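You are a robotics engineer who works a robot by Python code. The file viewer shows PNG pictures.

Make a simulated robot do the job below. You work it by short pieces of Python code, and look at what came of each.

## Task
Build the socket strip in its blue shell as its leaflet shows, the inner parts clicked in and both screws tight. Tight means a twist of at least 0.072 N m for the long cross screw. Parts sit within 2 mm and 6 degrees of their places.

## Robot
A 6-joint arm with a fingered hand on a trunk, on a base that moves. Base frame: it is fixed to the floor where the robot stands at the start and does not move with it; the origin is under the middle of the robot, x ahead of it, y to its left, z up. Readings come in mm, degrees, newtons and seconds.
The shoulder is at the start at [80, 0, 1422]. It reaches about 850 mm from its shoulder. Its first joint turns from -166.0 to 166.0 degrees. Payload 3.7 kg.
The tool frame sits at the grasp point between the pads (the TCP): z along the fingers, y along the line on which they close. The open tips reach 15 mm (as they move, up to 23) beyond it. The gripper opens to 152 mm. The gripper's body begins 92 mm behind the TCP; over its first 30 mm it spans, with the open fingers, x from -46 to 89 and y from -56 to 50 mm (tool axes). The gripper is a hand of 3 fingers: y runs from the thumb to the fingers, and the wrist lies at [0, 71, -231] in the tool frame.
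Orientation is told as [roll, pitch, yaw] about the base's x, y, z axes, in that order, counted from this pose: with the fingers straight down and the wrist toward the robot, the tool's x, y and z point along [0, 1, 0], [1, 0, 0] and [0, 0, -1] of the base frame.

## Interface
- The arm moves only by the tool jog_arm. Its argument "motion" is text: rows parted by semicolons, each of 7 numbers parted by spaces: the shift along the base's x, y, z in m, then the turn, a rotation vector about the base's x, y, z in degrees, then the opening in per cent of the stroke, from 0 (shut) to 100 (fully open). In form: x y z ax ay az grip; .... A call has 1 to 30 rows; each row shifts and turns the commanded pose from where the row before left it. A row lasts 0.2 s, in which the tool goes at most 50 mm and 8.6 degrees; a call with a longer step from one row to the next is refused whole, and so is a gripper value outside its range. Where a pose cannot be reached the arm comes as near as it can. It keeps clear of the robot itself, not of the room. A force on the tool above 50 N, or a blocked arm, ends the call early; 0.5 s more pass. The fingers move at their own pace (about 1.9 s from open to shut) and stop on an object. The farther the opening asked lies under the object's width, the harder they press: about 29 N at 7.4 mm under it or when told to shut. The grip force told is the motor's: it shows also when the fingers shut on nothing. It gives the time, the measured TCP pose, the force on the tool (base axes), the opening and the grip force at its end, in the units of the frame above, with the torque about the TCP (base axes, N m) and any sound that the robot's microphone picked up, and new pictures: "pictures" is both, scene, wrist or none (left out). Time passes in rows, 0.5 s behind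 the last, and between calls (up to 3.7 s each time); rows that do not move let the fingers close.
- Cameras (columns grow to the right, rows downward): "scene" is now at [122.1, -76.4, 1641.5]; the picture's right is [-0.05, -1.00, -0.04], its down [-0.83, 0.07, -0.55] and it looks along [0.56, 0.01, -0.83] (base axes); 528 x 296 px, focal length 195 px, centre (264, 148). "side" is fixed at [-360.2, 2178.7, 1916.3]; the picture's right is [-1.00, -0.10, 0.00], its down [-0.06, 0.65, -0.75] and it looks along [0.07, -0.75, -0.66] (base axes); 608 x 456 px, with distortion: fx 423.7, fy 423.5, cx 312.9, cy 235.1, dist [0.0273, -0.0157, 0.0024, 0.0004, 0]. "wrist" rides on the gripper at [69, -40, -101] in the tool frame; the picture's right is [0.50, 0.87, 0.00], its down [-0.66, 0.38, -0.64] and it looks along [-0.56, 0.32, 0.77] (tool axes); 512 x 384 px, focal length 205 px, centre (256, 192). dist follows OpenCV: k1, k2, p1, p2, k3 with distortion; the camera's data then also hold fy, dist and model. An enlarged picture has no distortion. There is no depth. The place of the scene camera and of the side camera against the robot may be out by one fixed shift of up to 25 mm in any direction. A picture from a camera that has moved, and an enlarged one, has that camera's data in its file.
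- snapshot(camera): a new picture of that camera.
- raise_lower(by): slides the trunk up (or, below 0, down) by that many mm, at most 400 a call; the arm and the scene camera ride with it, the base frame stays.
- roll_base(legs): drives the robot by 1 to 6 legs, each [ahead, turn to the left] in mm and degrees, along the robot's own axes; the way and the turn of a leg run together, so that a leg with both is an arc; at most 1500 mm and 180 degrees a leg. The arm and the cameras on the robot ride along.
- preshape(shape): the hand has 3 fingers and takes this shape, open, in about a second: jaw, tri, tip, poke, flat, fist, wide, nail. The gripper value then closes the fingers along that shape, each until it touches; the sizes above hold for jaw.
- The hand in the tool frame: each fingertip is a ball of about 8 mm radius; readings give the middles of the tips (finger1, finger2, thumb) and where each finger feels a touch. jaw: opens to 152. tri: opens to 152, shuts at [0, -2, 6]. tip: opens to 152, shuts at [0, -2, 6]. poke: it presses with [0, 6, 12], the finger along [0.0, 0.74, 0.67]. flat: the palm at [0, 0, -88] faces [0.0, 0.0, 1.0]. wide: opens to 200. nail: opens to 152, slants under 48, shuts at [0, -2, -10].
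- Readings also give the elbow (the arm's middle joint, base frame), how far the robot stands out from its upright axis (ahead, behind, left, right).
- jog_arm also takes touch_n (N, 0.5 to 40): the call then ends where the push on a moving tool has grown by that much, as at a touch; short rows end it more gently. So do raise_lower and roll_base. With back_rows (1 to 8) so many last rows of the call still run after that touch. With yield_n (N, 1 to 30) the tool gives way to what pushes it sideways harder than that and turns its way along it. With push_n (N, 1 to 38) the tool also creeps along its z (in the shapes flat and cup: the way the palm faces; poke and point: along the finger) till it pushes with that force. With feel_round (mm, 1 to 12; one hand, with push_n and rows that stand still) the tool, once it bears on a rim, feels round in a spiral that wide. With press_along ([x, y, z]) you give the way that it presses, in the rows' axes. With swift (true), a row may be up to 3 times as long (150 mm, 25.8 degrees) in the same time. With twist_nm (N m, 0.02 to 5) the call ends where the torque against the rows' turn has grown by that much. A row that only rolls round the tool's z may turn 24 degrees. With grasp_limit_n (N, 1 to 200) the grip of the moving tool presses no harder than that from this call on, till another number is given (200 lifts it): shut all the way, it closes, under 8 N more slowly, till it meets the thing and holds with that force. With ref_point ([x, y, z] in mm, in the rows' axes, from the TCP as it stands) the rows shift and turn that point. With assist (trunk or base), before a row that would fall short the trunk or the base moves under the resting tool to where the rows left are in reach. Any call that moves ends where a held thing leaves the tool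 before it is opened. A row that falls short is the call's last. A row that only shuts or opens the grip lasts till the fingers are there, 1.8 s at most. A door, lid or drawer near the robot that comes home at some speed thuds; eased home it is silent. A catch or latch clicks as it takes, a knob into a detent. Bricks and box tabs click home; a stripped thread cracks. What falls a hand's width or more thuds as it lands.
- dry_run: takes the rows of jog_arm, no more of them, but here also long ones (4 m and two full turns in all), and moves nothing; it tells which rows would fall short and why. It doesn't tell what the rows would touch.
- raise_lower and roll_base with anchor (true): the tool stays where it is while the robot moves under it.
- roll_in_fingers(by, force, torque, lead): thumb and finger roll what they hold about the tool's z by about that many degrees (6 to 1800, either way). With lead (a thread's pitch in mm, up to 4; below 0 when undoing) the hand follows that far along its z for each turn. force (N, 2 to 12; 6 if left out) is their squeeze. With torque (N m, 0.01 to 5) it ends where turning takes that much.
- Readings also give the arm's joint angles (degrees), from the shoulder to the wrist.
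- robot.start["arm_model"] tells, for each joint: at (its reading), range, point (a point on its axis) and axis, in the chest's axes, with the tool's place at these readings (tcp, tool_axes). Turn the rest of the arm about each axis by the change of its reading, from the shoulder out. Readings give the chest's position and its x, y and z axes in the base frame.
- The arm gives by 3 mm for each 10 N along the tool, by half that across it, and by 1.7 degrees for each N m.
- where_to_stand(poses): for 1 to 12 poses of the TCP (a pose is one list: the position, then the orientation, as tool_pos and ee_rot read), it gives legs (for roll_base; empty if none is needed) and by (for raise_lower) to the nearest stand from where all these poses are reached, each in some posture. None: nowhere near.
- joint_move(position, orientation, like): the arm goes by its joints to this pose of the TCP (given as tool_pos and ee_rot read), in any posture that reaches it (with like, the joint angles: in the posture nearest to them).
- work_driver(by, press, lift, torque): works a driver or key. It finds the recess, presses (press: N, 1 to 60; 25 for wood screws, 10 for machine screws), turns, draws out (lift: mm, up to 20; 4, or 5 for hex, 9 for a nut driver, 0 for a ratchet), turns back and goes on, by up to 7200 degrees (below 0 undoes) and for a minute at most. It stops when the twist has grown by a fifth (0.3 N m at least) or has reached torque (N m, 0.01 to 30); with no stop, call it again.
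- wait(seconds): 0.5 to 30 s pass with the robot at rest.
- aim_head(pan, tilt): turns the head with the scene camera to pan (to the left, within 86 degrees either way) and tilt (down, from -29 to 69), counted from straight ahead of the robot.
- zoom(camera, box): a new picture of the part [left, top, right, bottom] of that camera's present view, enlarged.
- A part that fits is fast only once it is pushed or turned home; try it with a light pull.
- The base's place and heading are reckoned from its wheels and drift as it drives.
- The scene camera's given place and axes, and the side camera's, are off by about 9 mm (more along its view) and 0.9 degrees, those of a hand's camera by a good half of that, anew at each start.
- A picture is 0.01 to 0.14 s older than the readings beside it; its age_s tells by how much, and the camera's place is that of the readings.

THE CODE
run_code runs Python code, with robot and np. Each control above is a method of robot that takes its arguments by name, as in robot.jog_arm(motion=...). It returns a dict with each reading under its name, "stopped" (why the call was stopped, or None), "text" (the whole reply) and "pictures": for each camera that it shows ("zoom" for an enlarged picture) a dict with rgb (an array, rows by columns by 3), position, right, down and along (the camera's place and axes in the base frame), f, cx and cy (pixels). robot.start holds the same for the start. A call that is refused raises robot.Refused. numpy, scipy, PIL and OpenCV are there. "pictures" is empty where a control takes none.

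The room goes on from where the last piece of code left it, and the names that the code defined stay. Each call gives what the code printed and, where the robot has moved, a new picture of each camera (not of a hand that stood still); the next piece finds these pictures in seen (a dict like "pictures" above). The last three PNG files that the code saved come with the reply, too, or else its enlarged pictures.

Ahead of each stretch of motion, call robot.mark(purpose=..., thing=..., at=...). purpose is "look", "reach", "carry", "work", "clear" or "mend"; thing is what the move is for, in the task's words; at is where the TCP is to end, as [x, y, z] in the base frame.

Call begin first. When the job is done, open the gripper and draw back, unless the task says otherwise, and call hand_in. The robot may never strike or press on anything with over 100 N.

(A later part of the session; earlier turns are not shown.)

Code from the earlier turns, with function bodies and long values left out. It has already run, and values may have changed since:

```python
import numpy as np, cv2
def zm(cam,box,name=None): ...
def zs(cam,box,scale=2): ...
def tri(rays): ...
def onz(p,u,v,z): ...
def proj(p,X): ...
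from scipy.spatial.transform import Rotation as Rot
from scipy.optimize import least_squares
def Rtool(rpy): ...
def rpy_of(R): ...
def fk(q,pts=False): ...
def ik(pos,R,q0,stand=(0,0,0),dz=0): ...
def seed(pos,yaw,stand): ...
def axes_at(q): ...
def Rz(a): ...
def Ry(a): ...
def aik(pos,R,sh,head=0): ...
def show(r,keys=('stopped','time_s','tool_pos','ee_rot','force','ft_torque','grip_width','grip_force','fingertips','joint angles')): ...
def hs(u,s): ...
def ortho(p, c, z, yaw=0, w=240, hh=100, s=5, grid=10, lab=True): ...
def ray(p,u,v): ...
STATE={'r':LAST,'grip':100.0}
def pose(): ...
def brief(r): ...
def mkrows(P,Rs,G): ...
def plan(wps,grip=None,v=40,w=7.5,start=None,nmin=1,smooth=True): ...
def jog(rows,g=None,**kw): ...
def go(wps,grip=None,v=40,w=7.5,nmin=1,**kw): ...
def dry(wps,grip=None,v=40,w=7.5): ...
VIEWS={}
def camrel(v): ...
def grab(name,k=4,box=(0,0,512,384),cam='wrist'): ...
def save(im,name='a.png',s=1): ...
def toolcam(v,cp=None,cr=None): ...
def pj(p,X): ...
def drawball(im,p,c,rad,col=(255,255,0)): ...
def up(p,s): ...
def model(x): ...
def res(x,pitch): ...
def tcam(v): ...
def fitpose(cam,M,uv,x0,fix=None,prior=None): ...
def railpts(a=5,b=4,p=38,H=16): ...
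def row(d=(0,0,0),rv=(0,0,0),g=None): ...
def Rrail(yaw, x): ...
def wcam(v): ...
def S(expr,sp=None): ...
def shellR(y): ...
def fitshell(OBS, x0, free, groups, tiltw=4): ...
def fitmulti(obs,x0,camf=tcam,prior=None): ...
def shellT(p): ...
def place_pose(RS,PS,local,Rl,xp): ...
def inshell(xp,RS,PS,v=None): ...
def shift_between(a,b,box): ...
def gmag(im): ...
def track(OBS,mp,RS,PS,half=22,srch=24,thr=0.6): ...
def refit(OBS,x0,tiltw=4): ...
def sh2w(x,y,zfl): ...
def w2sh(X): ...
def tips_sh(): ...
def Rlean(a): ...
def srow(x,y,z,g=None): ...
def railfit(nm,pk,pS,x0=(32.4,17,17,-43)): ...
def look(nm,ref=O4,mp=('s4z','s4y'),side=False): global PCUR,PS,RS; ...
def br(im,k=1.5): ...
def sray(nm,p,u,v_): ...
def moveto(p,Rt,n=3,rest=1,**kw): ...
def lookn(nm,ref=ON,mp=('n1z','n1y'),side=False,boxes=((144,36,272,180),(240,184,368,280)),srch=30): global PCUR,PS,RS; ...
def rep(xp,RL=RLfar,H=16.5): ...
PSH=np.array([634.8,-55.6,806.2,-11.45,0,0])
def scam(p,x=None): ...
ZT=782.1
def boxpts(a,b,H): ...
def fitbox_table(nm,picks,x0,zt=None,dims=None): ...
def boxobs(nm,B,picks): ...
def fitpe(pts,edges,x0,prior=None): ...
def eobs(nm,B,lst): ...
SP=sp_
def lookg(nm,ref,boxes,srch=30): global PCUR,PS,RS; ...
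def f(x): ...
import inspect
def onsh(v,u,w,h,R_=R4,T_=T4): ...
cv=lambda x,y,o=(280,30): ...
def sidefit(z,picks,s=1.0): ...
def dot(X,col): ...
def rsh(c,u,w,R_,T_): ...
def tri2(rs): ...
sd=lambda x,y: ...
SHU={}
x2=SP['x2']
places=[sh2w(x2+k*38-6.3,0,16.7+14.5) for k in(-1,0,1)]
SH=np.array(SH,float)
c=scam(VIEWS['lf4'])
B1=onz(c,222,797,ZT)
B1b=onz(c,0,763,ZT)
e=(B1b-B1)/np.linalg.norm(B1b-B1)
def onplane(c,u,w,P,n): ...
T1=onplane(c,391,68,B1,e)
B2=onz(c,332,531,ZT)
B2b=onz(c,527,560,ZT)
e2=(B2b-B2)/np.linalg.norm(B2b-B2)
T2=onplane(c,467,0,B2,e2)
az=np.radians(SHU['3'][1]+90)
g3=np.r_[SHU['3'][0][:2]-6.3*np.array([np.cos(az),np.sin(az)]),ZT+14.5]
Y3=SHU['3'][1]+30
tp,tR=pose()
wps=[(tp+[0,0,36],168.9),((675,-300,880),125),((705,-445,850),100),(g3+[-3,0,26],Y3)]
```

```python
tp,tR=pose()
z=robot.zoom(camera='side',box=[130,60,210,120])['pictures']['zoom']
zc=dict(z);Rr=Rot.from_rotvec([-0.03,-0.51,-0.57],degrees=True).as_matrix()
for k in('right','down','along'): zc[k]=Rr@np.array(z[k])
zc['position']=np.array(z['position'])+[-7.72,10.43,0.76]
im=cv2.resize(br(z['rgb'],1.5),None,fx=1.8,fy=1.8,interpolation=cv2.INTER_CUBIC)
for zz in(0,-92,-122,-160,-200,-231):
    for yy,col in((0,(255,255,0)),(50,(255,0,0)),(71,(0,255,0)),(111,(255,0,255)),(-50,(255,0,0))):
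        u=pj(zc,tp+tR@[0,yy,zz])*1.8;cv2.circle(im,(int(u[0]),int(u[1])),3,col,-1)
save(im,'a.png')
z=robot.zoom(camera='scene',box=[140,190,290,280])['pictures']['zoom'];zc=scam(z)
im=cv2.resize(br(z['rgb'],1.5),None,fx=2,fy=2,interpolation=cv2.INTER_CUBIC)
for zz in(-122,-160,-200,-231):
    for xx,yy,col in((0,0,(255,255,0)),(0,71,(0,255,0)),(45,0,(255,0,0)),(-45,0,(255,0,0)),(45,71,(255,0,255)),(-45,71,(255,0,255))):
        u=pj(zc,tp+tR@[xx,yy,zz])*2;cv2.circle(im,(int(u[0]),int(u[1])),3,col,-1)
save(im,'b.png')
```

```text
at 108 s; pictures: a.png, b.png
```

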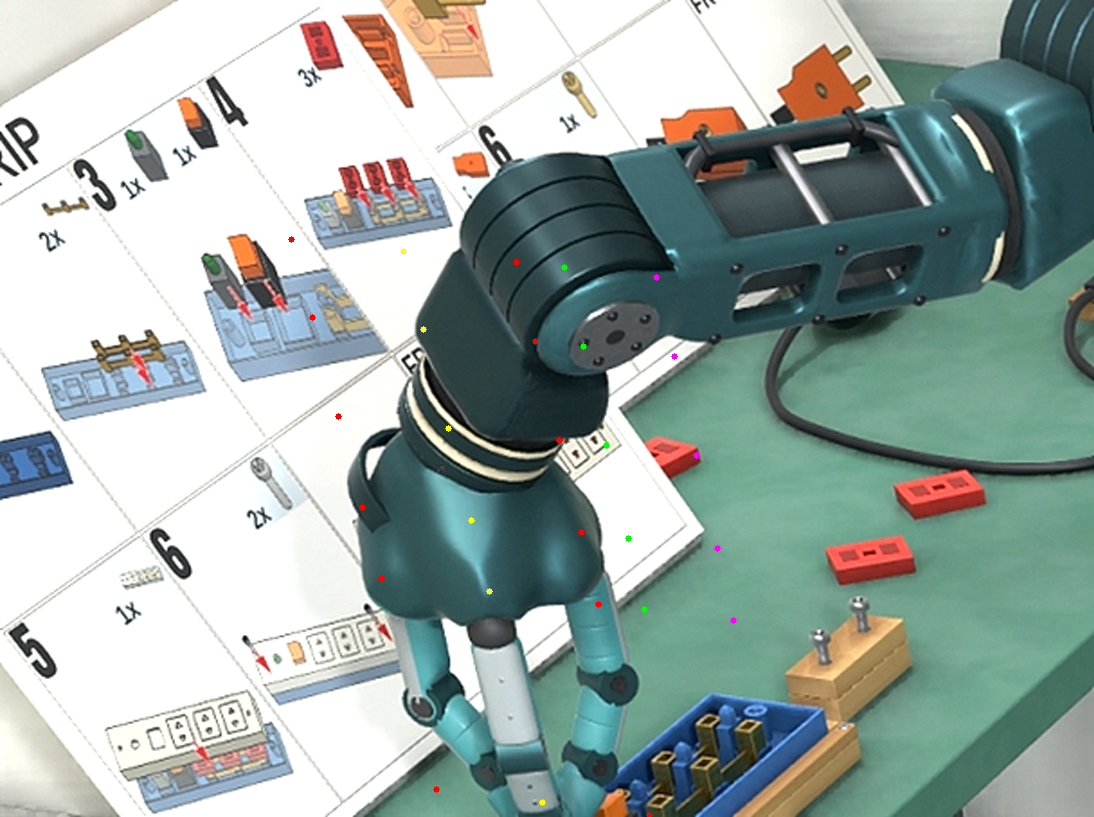

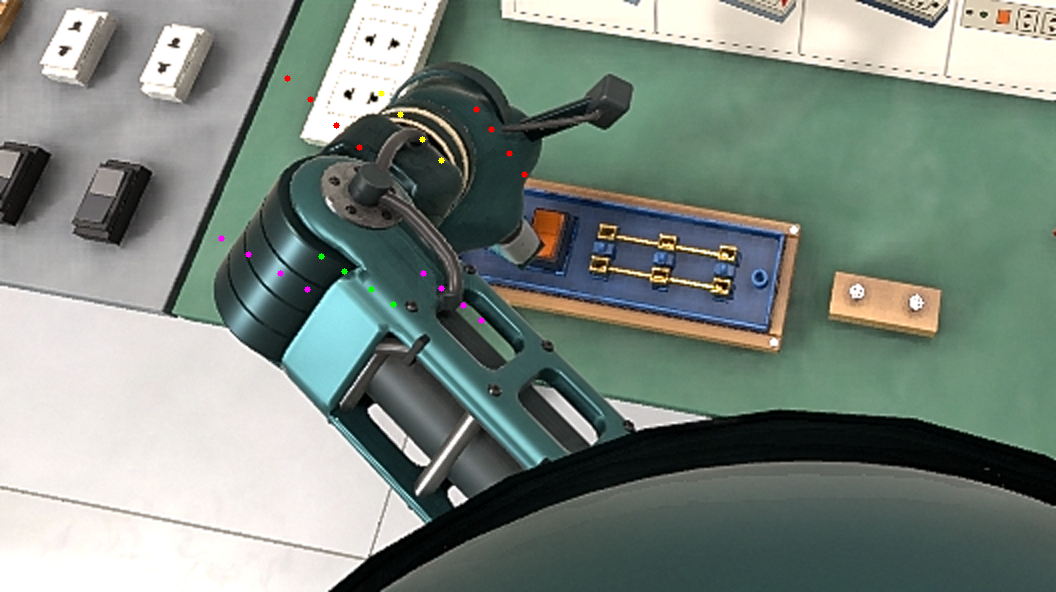

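```python
robot.mark(purpose='clear',thing='lamp',at=list(tp+[0,0,36]))
rows,Y,g=plan(wps,31,45,7.5)
# keep the fingers shut for the first row only
rows[0]=' '.join(rows[0].split()[:6]+['0'])
robot.mark(purpose='reach',thing='shutter',at=list(g3))
r=jog(rows)
print(r['stopped'],r['text'][:330])
v=grab('t3a',8,(192,96,320,240));save(br(v['rgb'],1.1),'a.png')
```

```text
time_s: 110.9
tool_pos: [775.3, -458.9, 820.3]
ee_rot: [0.0, 0.0, 95.2]
force: [-0.2, -0.5, -0.3]
ft_torque: [0.0, 0.01, 0.0]
grip_width: 46.1
grip_force: 0.0
fingertips: [[27.7, 15.2, 5.7], [-27.6, 16.1, 5.7], [0.0, -32.0, 5.9]]
joint angles: [30.1, 23.5, 0.0, 58.4, -36.6, -61.4, -113.6]
joints allow a turn about the tool's z of: [50.0, -40.0]
None time_s: 110.9
tool_pos: [775.3, -458.9, 820.3]
ee_rot: [0.0, 0.0, 95.2]
force: [-0.2, -0.5, -0.3]
ft_torque: [0.0, 0.01, 0.0]
grip_width: 46.1
grip_force: 0.0
shape: jaw
fingertips: [[27.7, 15.2, 5.7], [-27.6, 16.1, 5.7], [0.0, -32.0, 5.9]]
joint angles: [30.1, 23.5, 0.0, 58.4, -36.6, -61.4, -113.6]
elbow: [550.1, -258.8, 1120.9
at 111 s; pictures: scene, wrist, side, a.png
```

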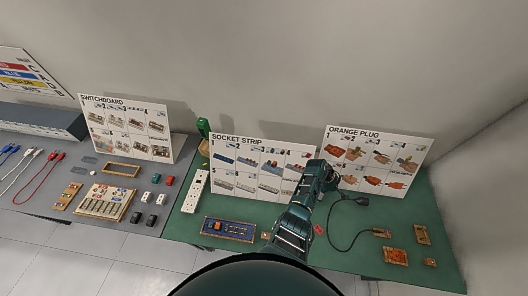

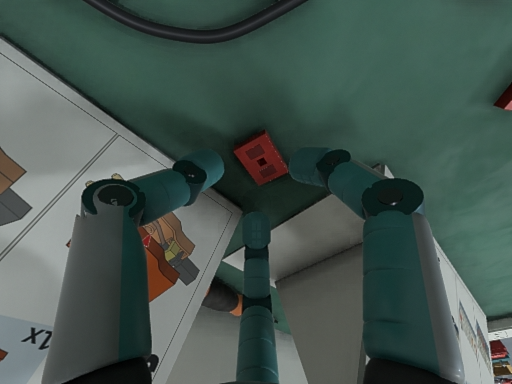

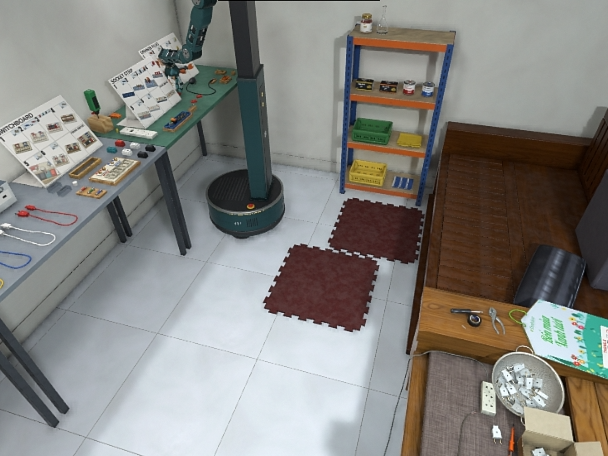

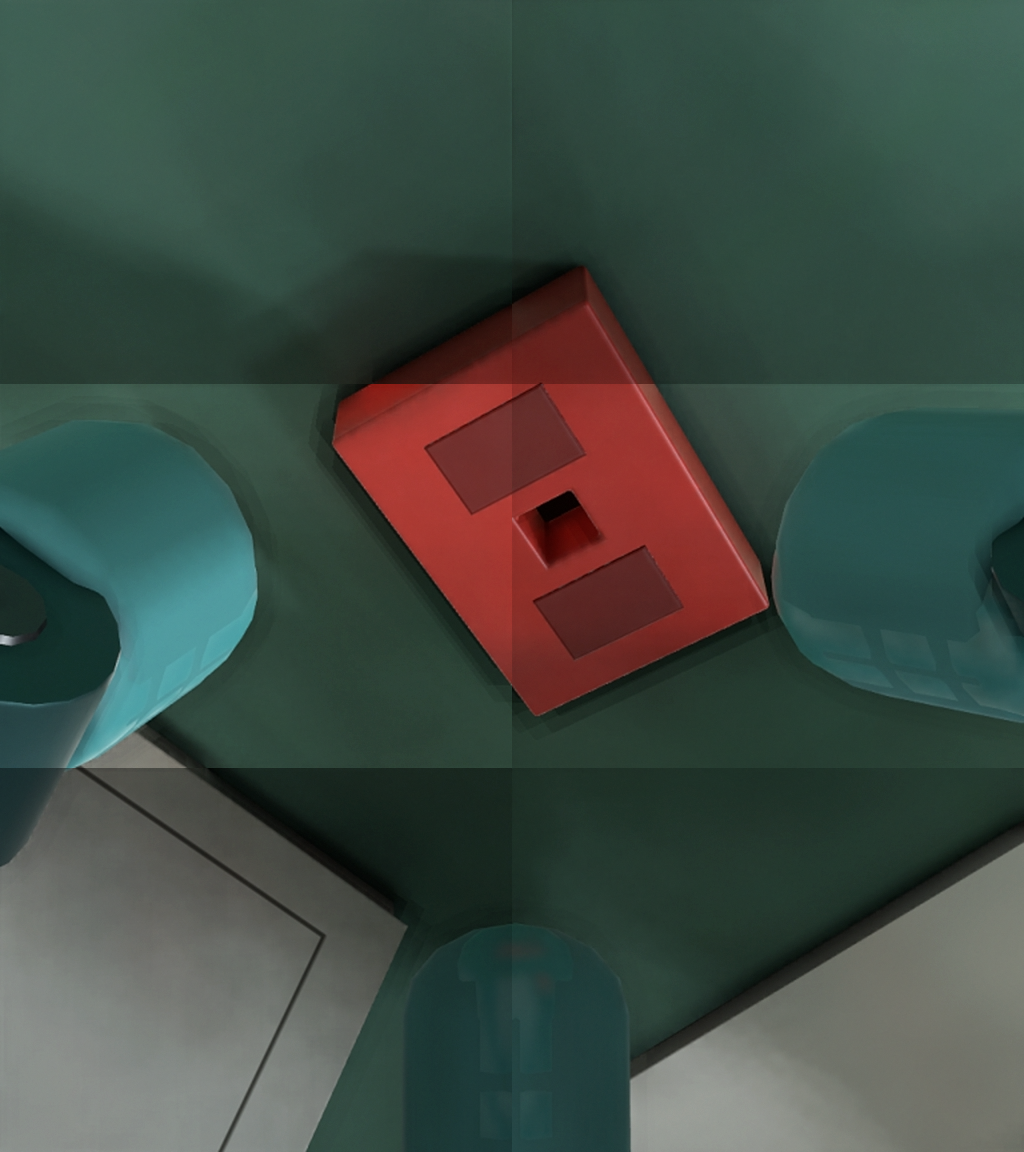

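```python
def shm(a,b,H,px,p0,p1,h):
    B=boxpts(a,b,H);M={str(i):B[i] for i in range(8)}
    M.update({'n+o':(px,-p1,0),'n+i':(px,-p0,0),'n-i':(-px,-p0,0),'n-o':(-px,-p1,0),'f+i':(px,p0,0),'f+o':(px,p1,0),'f-o':(-px,p1,0),'f-i':(-px,p0,0),'h+-':(h,-h,0),'h++':(h,h,0),'h-+':(-h,h,0),'h--':(-h,-h,0)})
    return {k:np.array(v_,float) for k,v_ in M.items()}
pk={'0':(587,303),'1':(770,606),'2':(537,717),'3':(332,443),'4':(586,264),'7':(338,402),'5':(761,564),'n+o':(542,382),'n+i':(585,454),'n-i':(470,515),'n-o':(424,447),'f+i':(645,545),'f+o':(683,607),'f-o':(574,659),'f-i':(533,600),'h+-':(574,489),'h++':(604,541),'h-+':(551,569),'h--':(512,517)}
v=VIEWS['t3a'];c=wcam(v)
def f(x):
    M=shm(*x[3:10]);R=Rtool([0,0,x[2]]);return np.concatenate([pj(c,R@M[k]+[x[0],x[1],ZT+x[5]])-uv for k,uv in pk.items()])
s=least_squares(f,[770,-457,65,13,18,6,7,5,14,3]);print(s.x,s.fun.round(1))
DS=s.x[3:10].copy()
sc=np.mean([13/DS[0],18/DS[1]]);print(sc,DS*sc)
```

```text
[ 769.43 -457.72   65.98   12.76   17.67    7.65    5.93    5.47   13.36    3.07] [ 0.5 -0.7  0.2  2.2 -1.3  0.2 -0.3  1.2 -1.7  0.2  0.8  0.6 -0.3 -0.5 -0.1  0.7  2.  -0.5  1.8 -1.6  0.3 -0.7  0.3 -0.   1.5 -0.6  0.4 -0.4  0.1
  0.2 -2.  -0.3  1.2 -1.6 -4.2 -0.5  0.7  2.2]
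1.0188794407668968 [13.   18.    7.79  6.04  5.58 13.61  3.13]
at 111 s; pictures: none, as the robot has not moved
```

```python
SM=shm(12.8,17.72,7.65,5.95,5.48,13.4,3.05);HT=7.7
def shobs(nm,pk): return [(nm,SM[k],*uv) for k,uv in pk.items()]
x,e=fitmulti(shobs('t3a',pk),[5,3,31,0,0,30]);print(x,np.abs(e).mean())
tp,tR=pose()
want=np.array([5.5,3.15,14.3+2.0-7.7])
d=tR@(x[:3]-want);print(d)
dyaw=-(x[5]-30);print(dyaw)
w_=np.array([0.4,0.35,0.25])
rows=[row([d[0]*a,d[1]*a,d[2]*b],[0,0,dyaw*a]) for a,b in zip([0.6,0.4,0],w_)]+[row()]
r=jog(rows,touch_n=4)
print(r['stopped'],r['text'][:300])
v=grab('t3b',8,(192,120,320,216))
im=br(v['rgb'],1.3).copy();Rw=Rot.from_rotvec([0,0,30],degrees=True).as_matrix()
for k,M in SM.items():
    u=pj(tcam(v),Rw@M+want);cv2.circle(im,(int(round(u[0])),int(round(u[1]))),3,(255,255,0),1)
save(im,'a.png')
```

```text
[ 5.57  1.8  30.86 -0.02  0.22 29.22] 0.8671752080026426
[  0.05  -1.35 -22.26]
0.7821709420826295
time_s: 112.2
tool_pos: [774.2, -460.6, 798.6]
ee_rot: [-0.1, 0.0, 95.9]
force: [-0.1, 0.4, 0.6]
ft_torque: [0.0, 0.01, -0.02]
grip_width: 46.1
grip_force: 0.1
fingertips: [[27.7, 15.2, 5.7], [-27.6, 16.1, 5.7], [0.0, -32.0, 5.9]]
joint angles: [30.4, 25.2, 0.0, 50.7, -38.5, -56.0, -110.1]
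joints allow a turn about the tool's z of: [30.0, -40.0]
None time_s: 112.2
tool_pos: [774.2, -460.6, 798.6]
ee_rot: [-0.1, 0.0, 95.9]
force: [-0.1, 0.4, 0.6]
ft_torque: [0.0, 0.01, -0.02]
grip_width: 46.1
grip_force: 0.1
shape: jaw
fingertips: [[27.7, 15.2, 5.7], [-27.6, 16.1, 5.7], [0.0, -32.0, 5.9]]
joint angles: [30.4, 25.2, 0.0, 50.7, -38.5, -56.0, -110.1
at 112 s; pictures: scene, wrist, side, a.png
```

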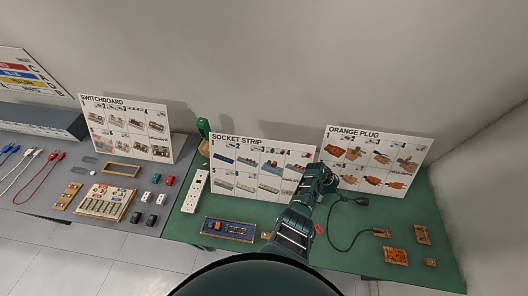

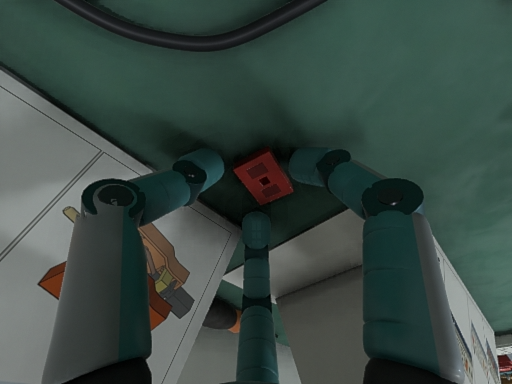

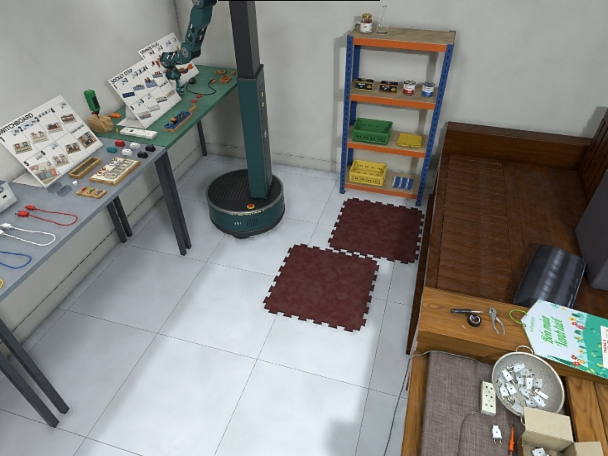

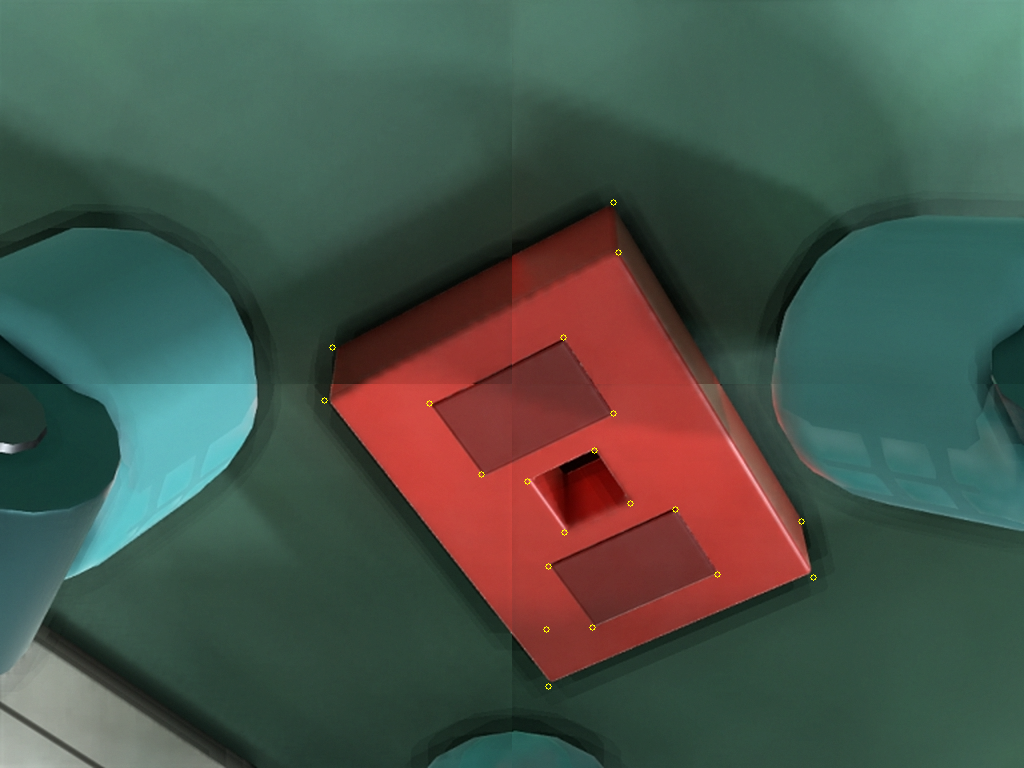

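```python
pk2={'0':(618,254),'1':(811,572),'2':(552,682),'3':(330,401),'4':(612,207),'7':(336,349),'5':(800,519),'n+o':(564,339),'n+i':(611,413),'n-i':(484,474),'n-o':(432,404),'f+i':(675,509),'f+o':(716,573),'f-o':(595,626),'f-i':(551,565)}
x2_,e=fitmulti(shobs('t3b',pk2),[5,3,9,0,0,30]);print(x2_,np.abs(e).mean())
print('moved by vision',x[:3]-x2_[:3])
```

```text
[ 4.46  4.   10.46 -0.27 -0.15 29.63] 0.7497048975370141
moved by vision [ 1.11 -2.2  20.4 ]
at 112 s; pictures: none, as the robot has not moved
```

```python
r=jog([row([0,0,-1.2],g=26),row(g=0),row(g=0),row(g=0)],grasp_limit_n=12)
print(r['stopped'],r['text'][:480])
v=grab('t3c',8,(192,120,320,216));save(br(v['rgb'],1.3),'a.png')
```

```text
time_s: 114.3
tool_pos: [774.5, -460.5, 799.9]
ee_rot: [-0.1, 0.1, 95.9]
force: [-0.7, 0.1, 4.0]
mean force: [-0.3, 0.43, 3.36]
ft_torque: [-0.04, 0.04, 0.0]
grip_width: 28.9
grip_force: 10.9
fingertips: [[17.0, 10.5, 5.3], [-18.3, 11.3, 5.0], [-0.1, -19.2, 5.1]]
touch: [[15.5, 9.4, 12.7], [-15.9, 11.1, 13.6], [2.0, -18.9, 13.1]]
joint angles: [30.3, 25.2, 0.0, 50.7, -38.7, -56.1, -110.0]
joints allow a turn about the tool's z of: [30.0, -40.0]
None time_s: 114.3
tool_pos: [774.5, -460.5, 799.9]
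ee_rot: [-0.1, 0.1, 95.9]
force: [-0.7, 0.1, 4.0]
mean force: [-0.3, 0.43, 3.36]
ft_torque: [-0.04, 0.04, 0.0]
grip_width: 28.9
grip_force: 10.9
shape: jaw
fingertips: [[17.0, 10.5, 5.3], [-18.3, 11.3, 5.0], [-0.1, -19.2, 5.1]]
touch: [[15.5, 9.4, 12.7], [-15.9, 11.1, 13.6], [2.0, -18.9, 13.1]]
joint angles: [30.3, 25.2, 0.0, 50.7, -38.7, -56.1, -110.0]
elbow: [558.0, -262.9, 1126.1]
joints allow a turn about the tool's z of: [30
at 114 s; pictures: scene, wrist, side, a.png
```

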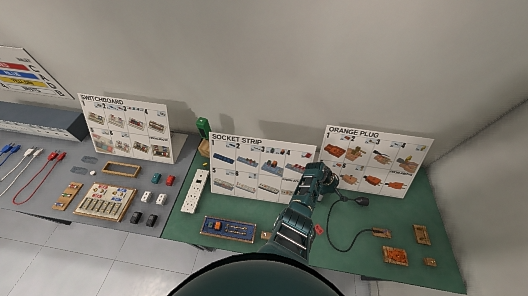

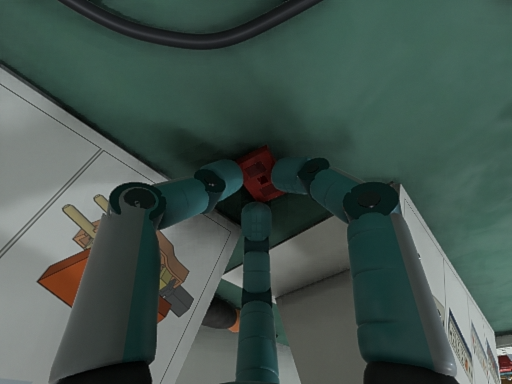

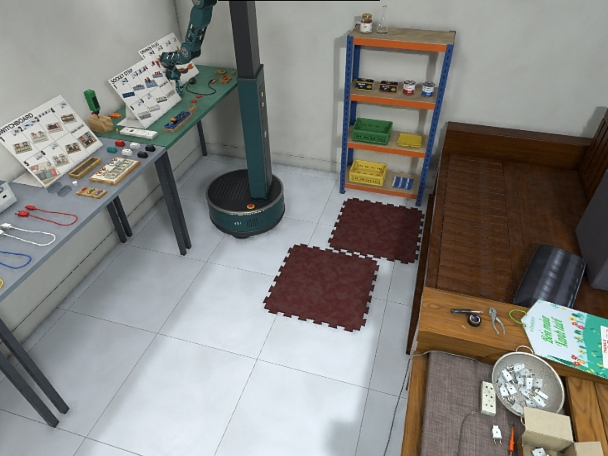

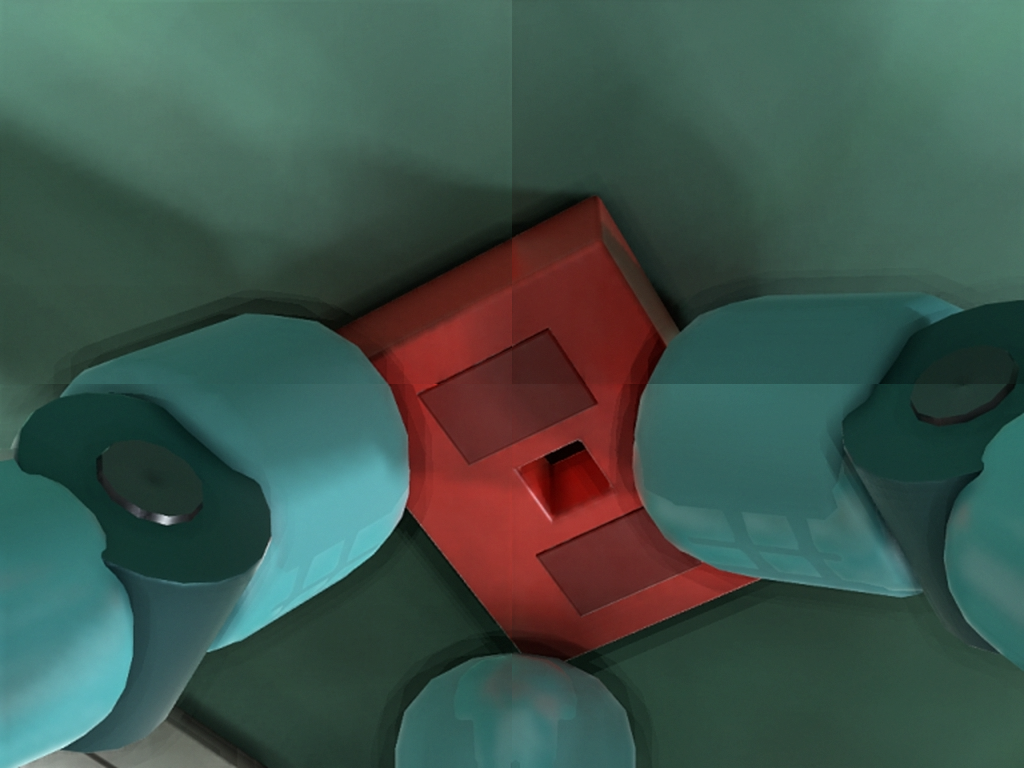

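```python
pk3={'0':(602,241),'4':(597,195),'n+o':(549,328),'n+i':(597,403),'n-i':(469,464),'n-o':(417,393),'f-o':(582,616),'f-i':(535,555),'h+-':(582,439),'h-+':(551,522),'h--':(514,469)}
ed=[('t3c',SM['3'],SM['2'],410,510),('t3c',SM['3'],SM['2'],520,650),('t3c',SM['1'],SM['2'],572,659),('t3c',SM['1'],SM['2'],756,580),('t3c',SM['4'],SM['7'],340,329),('t3c',SM['4'],SM['5'],678,331)]
x3=fitpe(shobs('t3c',pk3),ed,[5,3,9,0,0,30])
R3=Rot.from_rotvec(x3[3:],degrees=True).as_matrix()
print(np.array([R3@SM[str(i)]+x3[:3] for i in range(8)]).round(1))
z=robot.zoom(camera='side',box=[160,70,199,99])['pictures']['zoom'];save(br(z['rgb'],1.5),'b.png',1.6)
z=robot.zoom(camera='scene',box=[296,180,340,205])['pictures']['zoom'];save(br(z['rgb'],1.5),'c.png',1.6)
```

```text
fit [ 4.48  2.6  10.94 -0.12 -0.35 29.78] res [-0.8  1.6 -0.2 -0.3 -0.1 -0.8  1.1 -1.   0.3 -0.3  0.2  0.2 -1.4 -1.5  1.  -1.  -1.3 -0.   0.7 -1.1  1.1  1.  -1.5 -1.5  0.4  1.2  0.5  0.4]
[[ 24.4  -6.4  11.1]
 [  6.8  24.3  10.9]
 [-15.4  11.6  10.8]
 [  2.2 -19.1  10.9]
 [ 24.3  -6.4  18.7]
 [  6.7  24.3  18.6]
 [-15.5  11.6  18.5]
 [  2.1 -19.1  18.6]]
at 114 s; pictures: b.png, c.png
```

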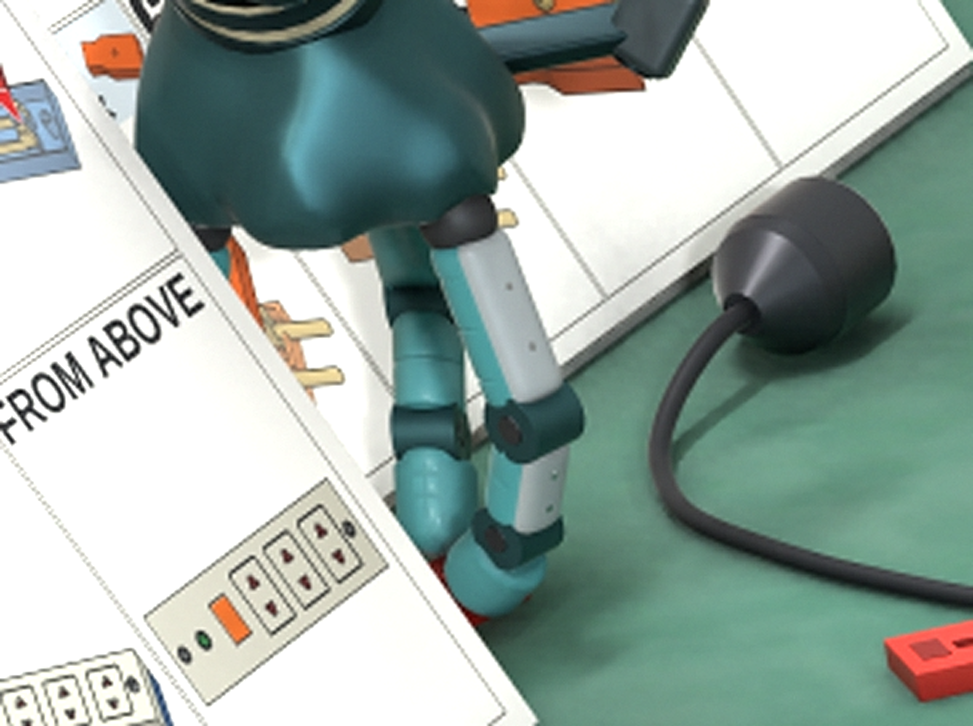

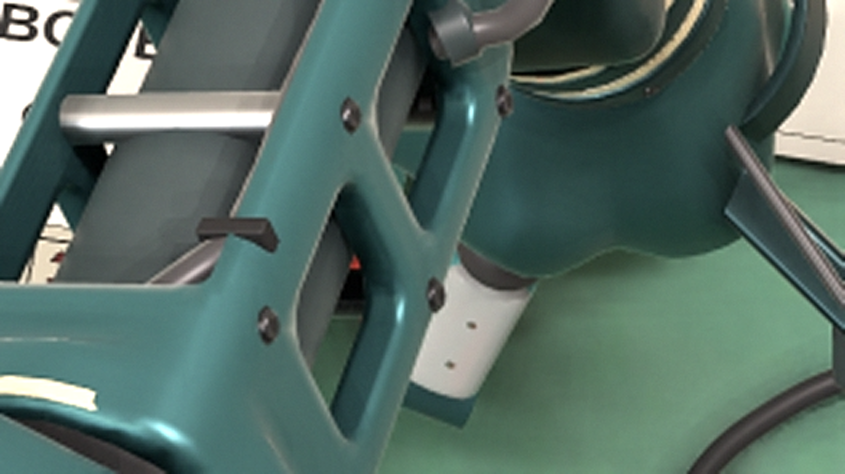

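```python
k_=1.018
SM={k:v_*k_ for k,v_ in SM.items()};HT=7.8
x3=fitpe(shobs('t3c',pk3),[(a,b*k_,c_*k_,u,w) for a,b,c_,u,w in ed],[5,3,9,0,0,30])
tp,tR=pose()
d=tR@np.r_[x3[:2]-[5.5,3.15],0];print(d)
robot.mark(purpose='mend',thing='shutter',at=list(tp+d-[0,0,6]))
r=jog([row(g=29),row(d*0.6+[0,0,-2.0]),row(d*0.4+[0,0,-1.8])]+[row([0,0,-1.0])]*4+[row()],touch_n=2)
print(r['stopped'],r['text'][:480])
v=grab('t3d',8,(192,120,320,216));save(br(v['rgb'],1.3),'a.png')
```

```text
fit [ 3.26  3.4  12.89 -0.12 -0.35 29.78] res [-0.8  1.6 -0.2 -0.3 -0.1 -0.8  1.1 -1.   0.3 -0.3  0.2  0.2 -1.4 -1.5  1.  -1.  -1.3 -0.   0.7 -1.1  1.1  1.  -1.5 -1.5  0.4  1.2  0.5  0.4]
[2.2  0.48 0.  ]
time_s: 116.3
tool_pos: [775.6, -460.3, 795.2]
ee_rot: [-0.1, 0.0, 95.9]
force: [0.7, -0.6, 1.8]
ft_torque: [0.01, -0.02, -0.03]
grip_width: 32.9
grip_force: 12.1
fingertips: [[22.2, 12.7, 6.6], [-17.5, 10.5, 2.8], [0.2, -21.0, 4.8]]
touch: [[18.0, 10.4, 7.6], [-12.2, 12.0, 9.7], [2.1, -15.9, 8.0]]
joint angles: [30.2, 25.8, 0.0, 48.8, -39.2, -55.1, -109.0]
joints allow a turn about the tool's z of: [30.0, -40.0]
stopped in row 5: the force on the tool changed by as much as was asked; the commanded pose now lies on the row's line, as far along as the tool got
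stopped in row 5: the force on the tool changed by as much as was asked; the commanded pose now lies on the row's line, as far along as the tool got time_s: 116.3
tool_pos: [775.6, -460.3, 795.2]
ee_rot: [-0.1, 0.0, 95.9]
force: [0.7, -0.6, 1.8]
ft_torque: [0.01, -0.02, -0.03]
grip_width: 32.9
grip_force: 12.1
shape: jaw
fingertips: [[22.2, 12.7, 6.6], [-17.5, 10.5, 2.8], [0.2, -21.0, 4.8]]
touch: [[18.0, 10.4, 7.6], [-12.2, 12.0, 9.7], [2.1, -15.9, 8.0]]
joint angles: [30.2, 25.8, 0.0, 48.8, -39.2, -55.1, -109.0]
elbow: [559.1, -265.4, 1131.4]
joints allow a turn about the tool's z of: [30.0, -40.0]
trunk travel left (do
at 116 s; pictures: scene, wrist, side, a.png
```

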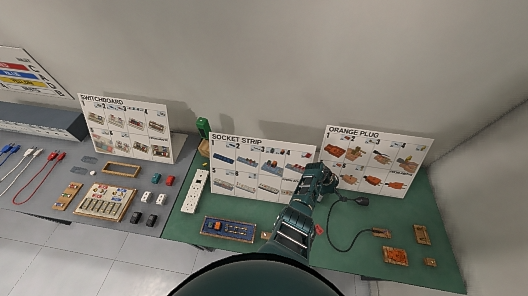

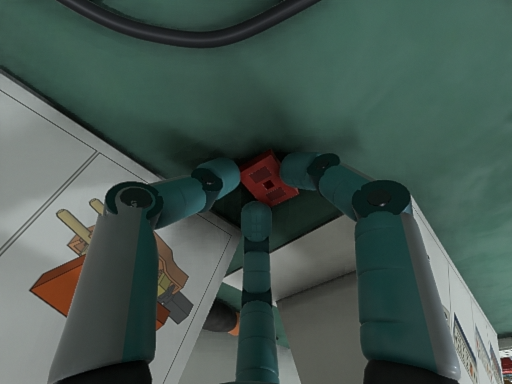

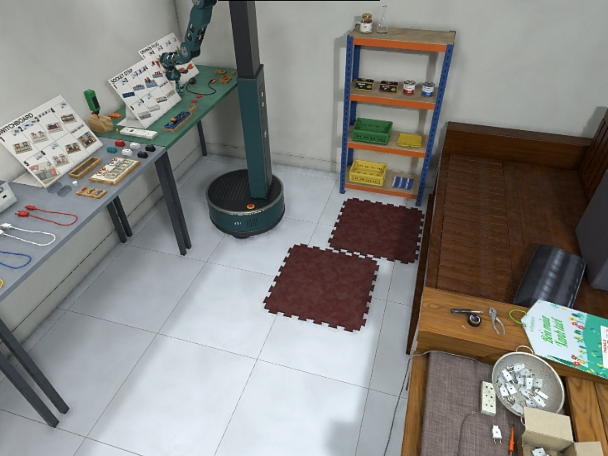

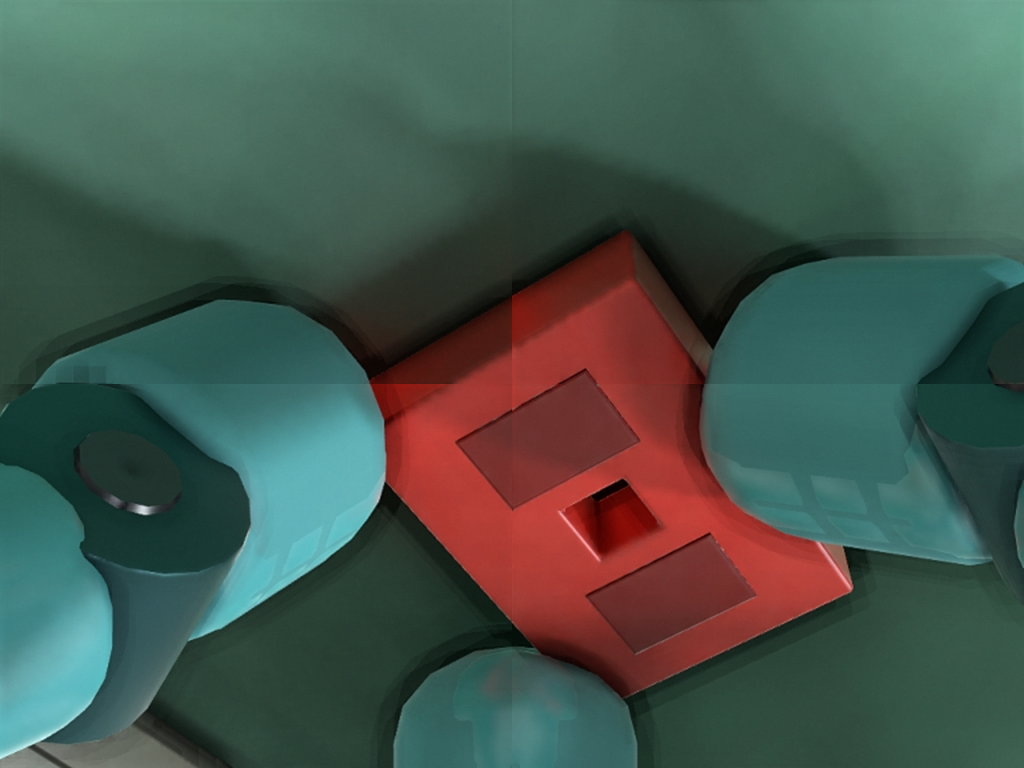

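```python
pk4={'0':(636,278),'1':(854,590),'4':(629,229),'n+o':(586,368),'n+i':(640,440),'n-i':(513,510),'n-o':(455,441),'f+i':(711,532),'f+o':(756,594),'f-o':(636,655),'f-i':(584,594),'h+-':(626,477),'h++':(664,527),'h-+':(600,561),'h--':(558,511)}
ed=[('t3d',SM['3'],SM['2'],386,486),('t3d',SM['3'],SM['2'],540,652),('t3d',SM['1'],SM['2'],627,697),('t3d',SM['4'],SM['7'],372,380)]
x4=fitpe(shobs('t3d',pk4),ed,[5,3,9,0,0,30])
R3=Rot.from_rotvec(x4[3:],degrees=True).as_matrix()
print(np.array([R3@SM[str(i)]+x4[:3] for i in range(8)]).round(1))
print(row(),STATE['grip'])
```

```text
fit [ 4.65  6.82  8.21  0.5  -0.62 26.3 ] res [-0.5  1.6  0.2  0.3 -0.8 -0.7  0.3 -0.5  0.8 -0.4 -0.6 -1.5  0.3  0.2 -0.6 -0.4  0.9 -0.9 -1.6 -2.5  1.4  0.7 -1.1  0.6  0.1  0.9 -0.3 -0.1  1.5
  1.2  1.4 -2.1  1.  -0.3]
[[ 24.3  -3.6   8.3]
 [  8.3  28.8   8.5]
 [-15.   17.2   8.2]
 [  1.  -15.1   7.9]
 [ 24.3  -3.7  16.1]
 [  8.3  28.7  16.3]
 [-15.1  17.1  15.9]
 [  0.9 -15.2  15.7]]
0.000000 0.000000 0.000000 0.0000 0.0000 0.0000 0.00 0.0
at 116 s; pictures: none, as the robot has not moved
```

```python
tp,tR=pose()
dyaw=30-x4[5]
Rn=Rot.from_rotvec([0,0,dyaw],degrees=True).as_matrix()@tR
Pw=tp+tR@x4[:3]
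want=np.array([-5.5*0.866,-5.5*0.5,7.6])
d=Pw-Rn@want-tp;print(d,dyaw)
robot.mark(purpose='mend',thing='shutter',at=list(tp+d))
r=jog([row(g=33.5)]+[row(d*k,[0,0,dyaw*k],g=33.5) for k in(0.3,0.4,0.3)]+[row(g=33.5)],touch_n=3)
print(r['stopped'],r['text'][:380])
v=grab('t3e',8,(192,120,320,216))
im=br(v['rgb'],1.3).copy();Rw=Rot.from_rotvec([0,0,30],degrees=True).as_matrix()
for k,M in SM.items():
    u=pj(tcam(v),Rw@M+want);cv2.circle(im,(int(round(u[0])),int(round(u[1]))),3,(255,255,0),1)
save(im,'a.png')
```

```text
[-10.48   8.22  -0.63] 3.702065000792633
time_s: 118.3
tool_pos: [763.2, -452.5, 795.7]
ee_rot: [0.0, 0.1, 99.7]
force: [-0.2, 0.3, -0.3]
ft_torque: [0.01, 0.0, 0.02]
grip_width: 51.6
grip_force: 0.1
fingertips: [[28.6, 17.5, 6.4], [-29.1, 16.4, 5.6], [-0.1, -34.5, 6.4]]
joint angles: [30.5, 21.3, 0.0, 56.3, -36.7, -55.0, -115.1]
joints allow a turn about the tool's z of: [40.0, -30.0]
None time_s: 118.3
tool_pos: [763.2, -452.5, 795.7]
ee_rot: [0.0, 0.1, 99.7]
force: [-0.2, 0.3, -0.3]
ft_torque: [0.01, 0.0, 0.02]
grip_width: 51.6
grip_force: 0.1
shape: jaw
fingertips: [[28.6, 17.5, 6.4], [-29.1, 16.4, 5.6], [-0.1, -34.5, 6.4]]
joint angles: [30.5, 21.3, 0.0, 56.3, -36.7, -55.0, -115.1]
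elbow: [541.7, -253.4, 1112.9]
joints allow a turn about the tool's z of: [40.
at 118 s; pictures: scene, wrist, side, a.png
```

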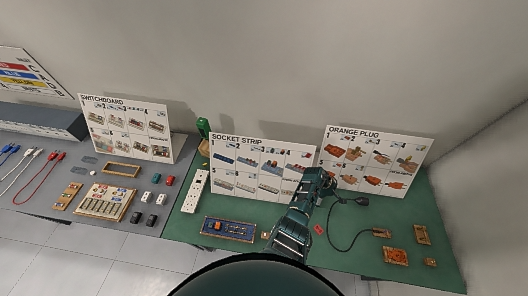

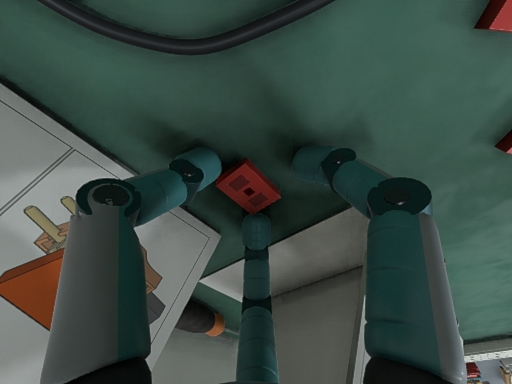

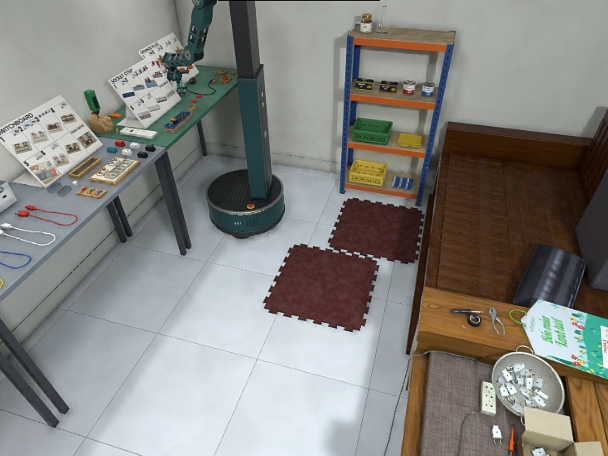

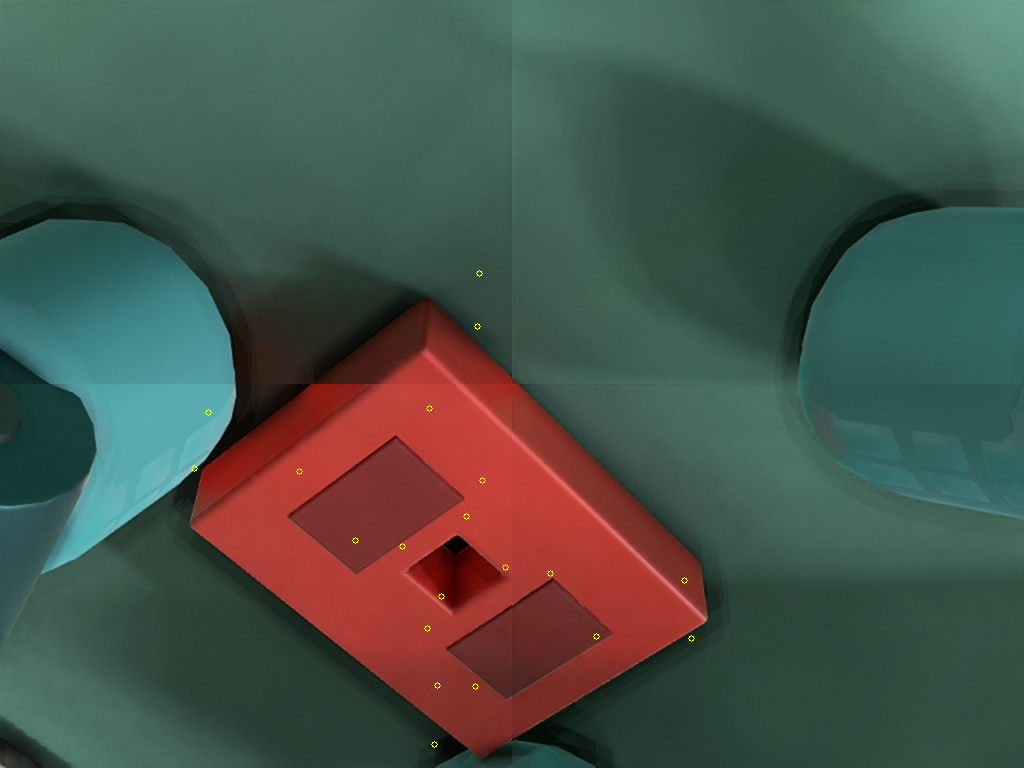

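```python
pk5={'0':(425,349),'1':(708,621),'2':(482,759),'3':(190,525),'4':(428,296),'7':(202,467),'5':(701,562),'n+o':(396,435),'n+i':(464,498),'n-i':(357,574),'n-o':(287,516),'f+i':(553,578),'f+o':(613,634),'f-o':(507,699),'f-i':(445,648),'h+-':(457,533),'h++':(509,577),'h-+':(453,615),'h--':(404,573)}
x5,e=fitmulti(shobs('t3e',pk5),[-5,-3,8,0,0,20]);print(x5,np.abs(e).mean())
R3=Rot.from_rotvec(x5[3:],degrees=True).as_matrix()
print(np.array([R3@SM[str(i)]+x5[:3] for i in range(8)]).round(1))
```

```text
[-6.71 -1.52  7.95 -0.03 -0.04 19.37] 0.8421889761046714
[[ 11.6 -14.2   8. ]
 [ -0.4  19.8   8. ]
 [-25.   11.2   7.9]
 [-13.  -22.9   8. ]
 [ 11.6 -14.2  15.8]
 [ -0.4  19.8  15.7]
 [-25.   11.2  15.7]
 [-13.  -22.9  15.7]]
at 118 s; pictures: none, as the robot has not moved
```

```python
c=wcam(VIEWS['t3a'])
A=onz(c,634,1076,ZT-1.5);B=onz(c,1022,840,ZT-1.5);A2=onz(c,634,1056,ZT-1.5);B2_=onz(c,1022,821,ZT-1.5);print(A,B,A2,B2_)
n=np.array([0.19,0.98,0]);print('offsets along edge normal',[(P_-B1)@n for P_ in(A,B,A2,B2_)])
tp,tR=pose()
for dy in(0,5,10.6):
    Rn=Rot.from_rotvec([0,0,dy],degrees=True).as_matrix()@tR
    Rp=tR@R3;Pw=tp+tR@x5[:3]
    h=Pw+Rp@[7.0,0,0];h[2]=tp[2]
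    lobe=h+Rn@[-35*0.866,17.5,-105]
    print(dy,h,'clearance',-(lobe-B1)@n-24)
z=robot.zoom(camera='side',box=[150,55,202,94])['pictures']['zoom'];save(br(z['rgb'],1.5),'b.png',1.6)
v=grab('tmp',3,(170,128,512,384));save(br(v['rgb'],1.5),'a.png')
```

```text
[ 834.84 -397.44  780.6 ] [ 776.73 -387.11  780.6 ] [ 831.7  -399.89  780.6 ] [ 774.7  -389.25  780.6 ]
offsets along edge normal [np.float64(4.4449273050463525), np.float64(3.529162278186554), np.float64(1.4479047913922631), np.float64(1.0447037800073478)]
0 [ 763.17 -451.71  795.7 ] clearance 11.157747262603735
5 [ 763.17 -451.71  795.7 ] clearance 9.337085848904472
10.6 [ 763.17 -451.71  795.7 ] clearance 7.560725570527822
at 118 s; pictures: b.png, a.png
```

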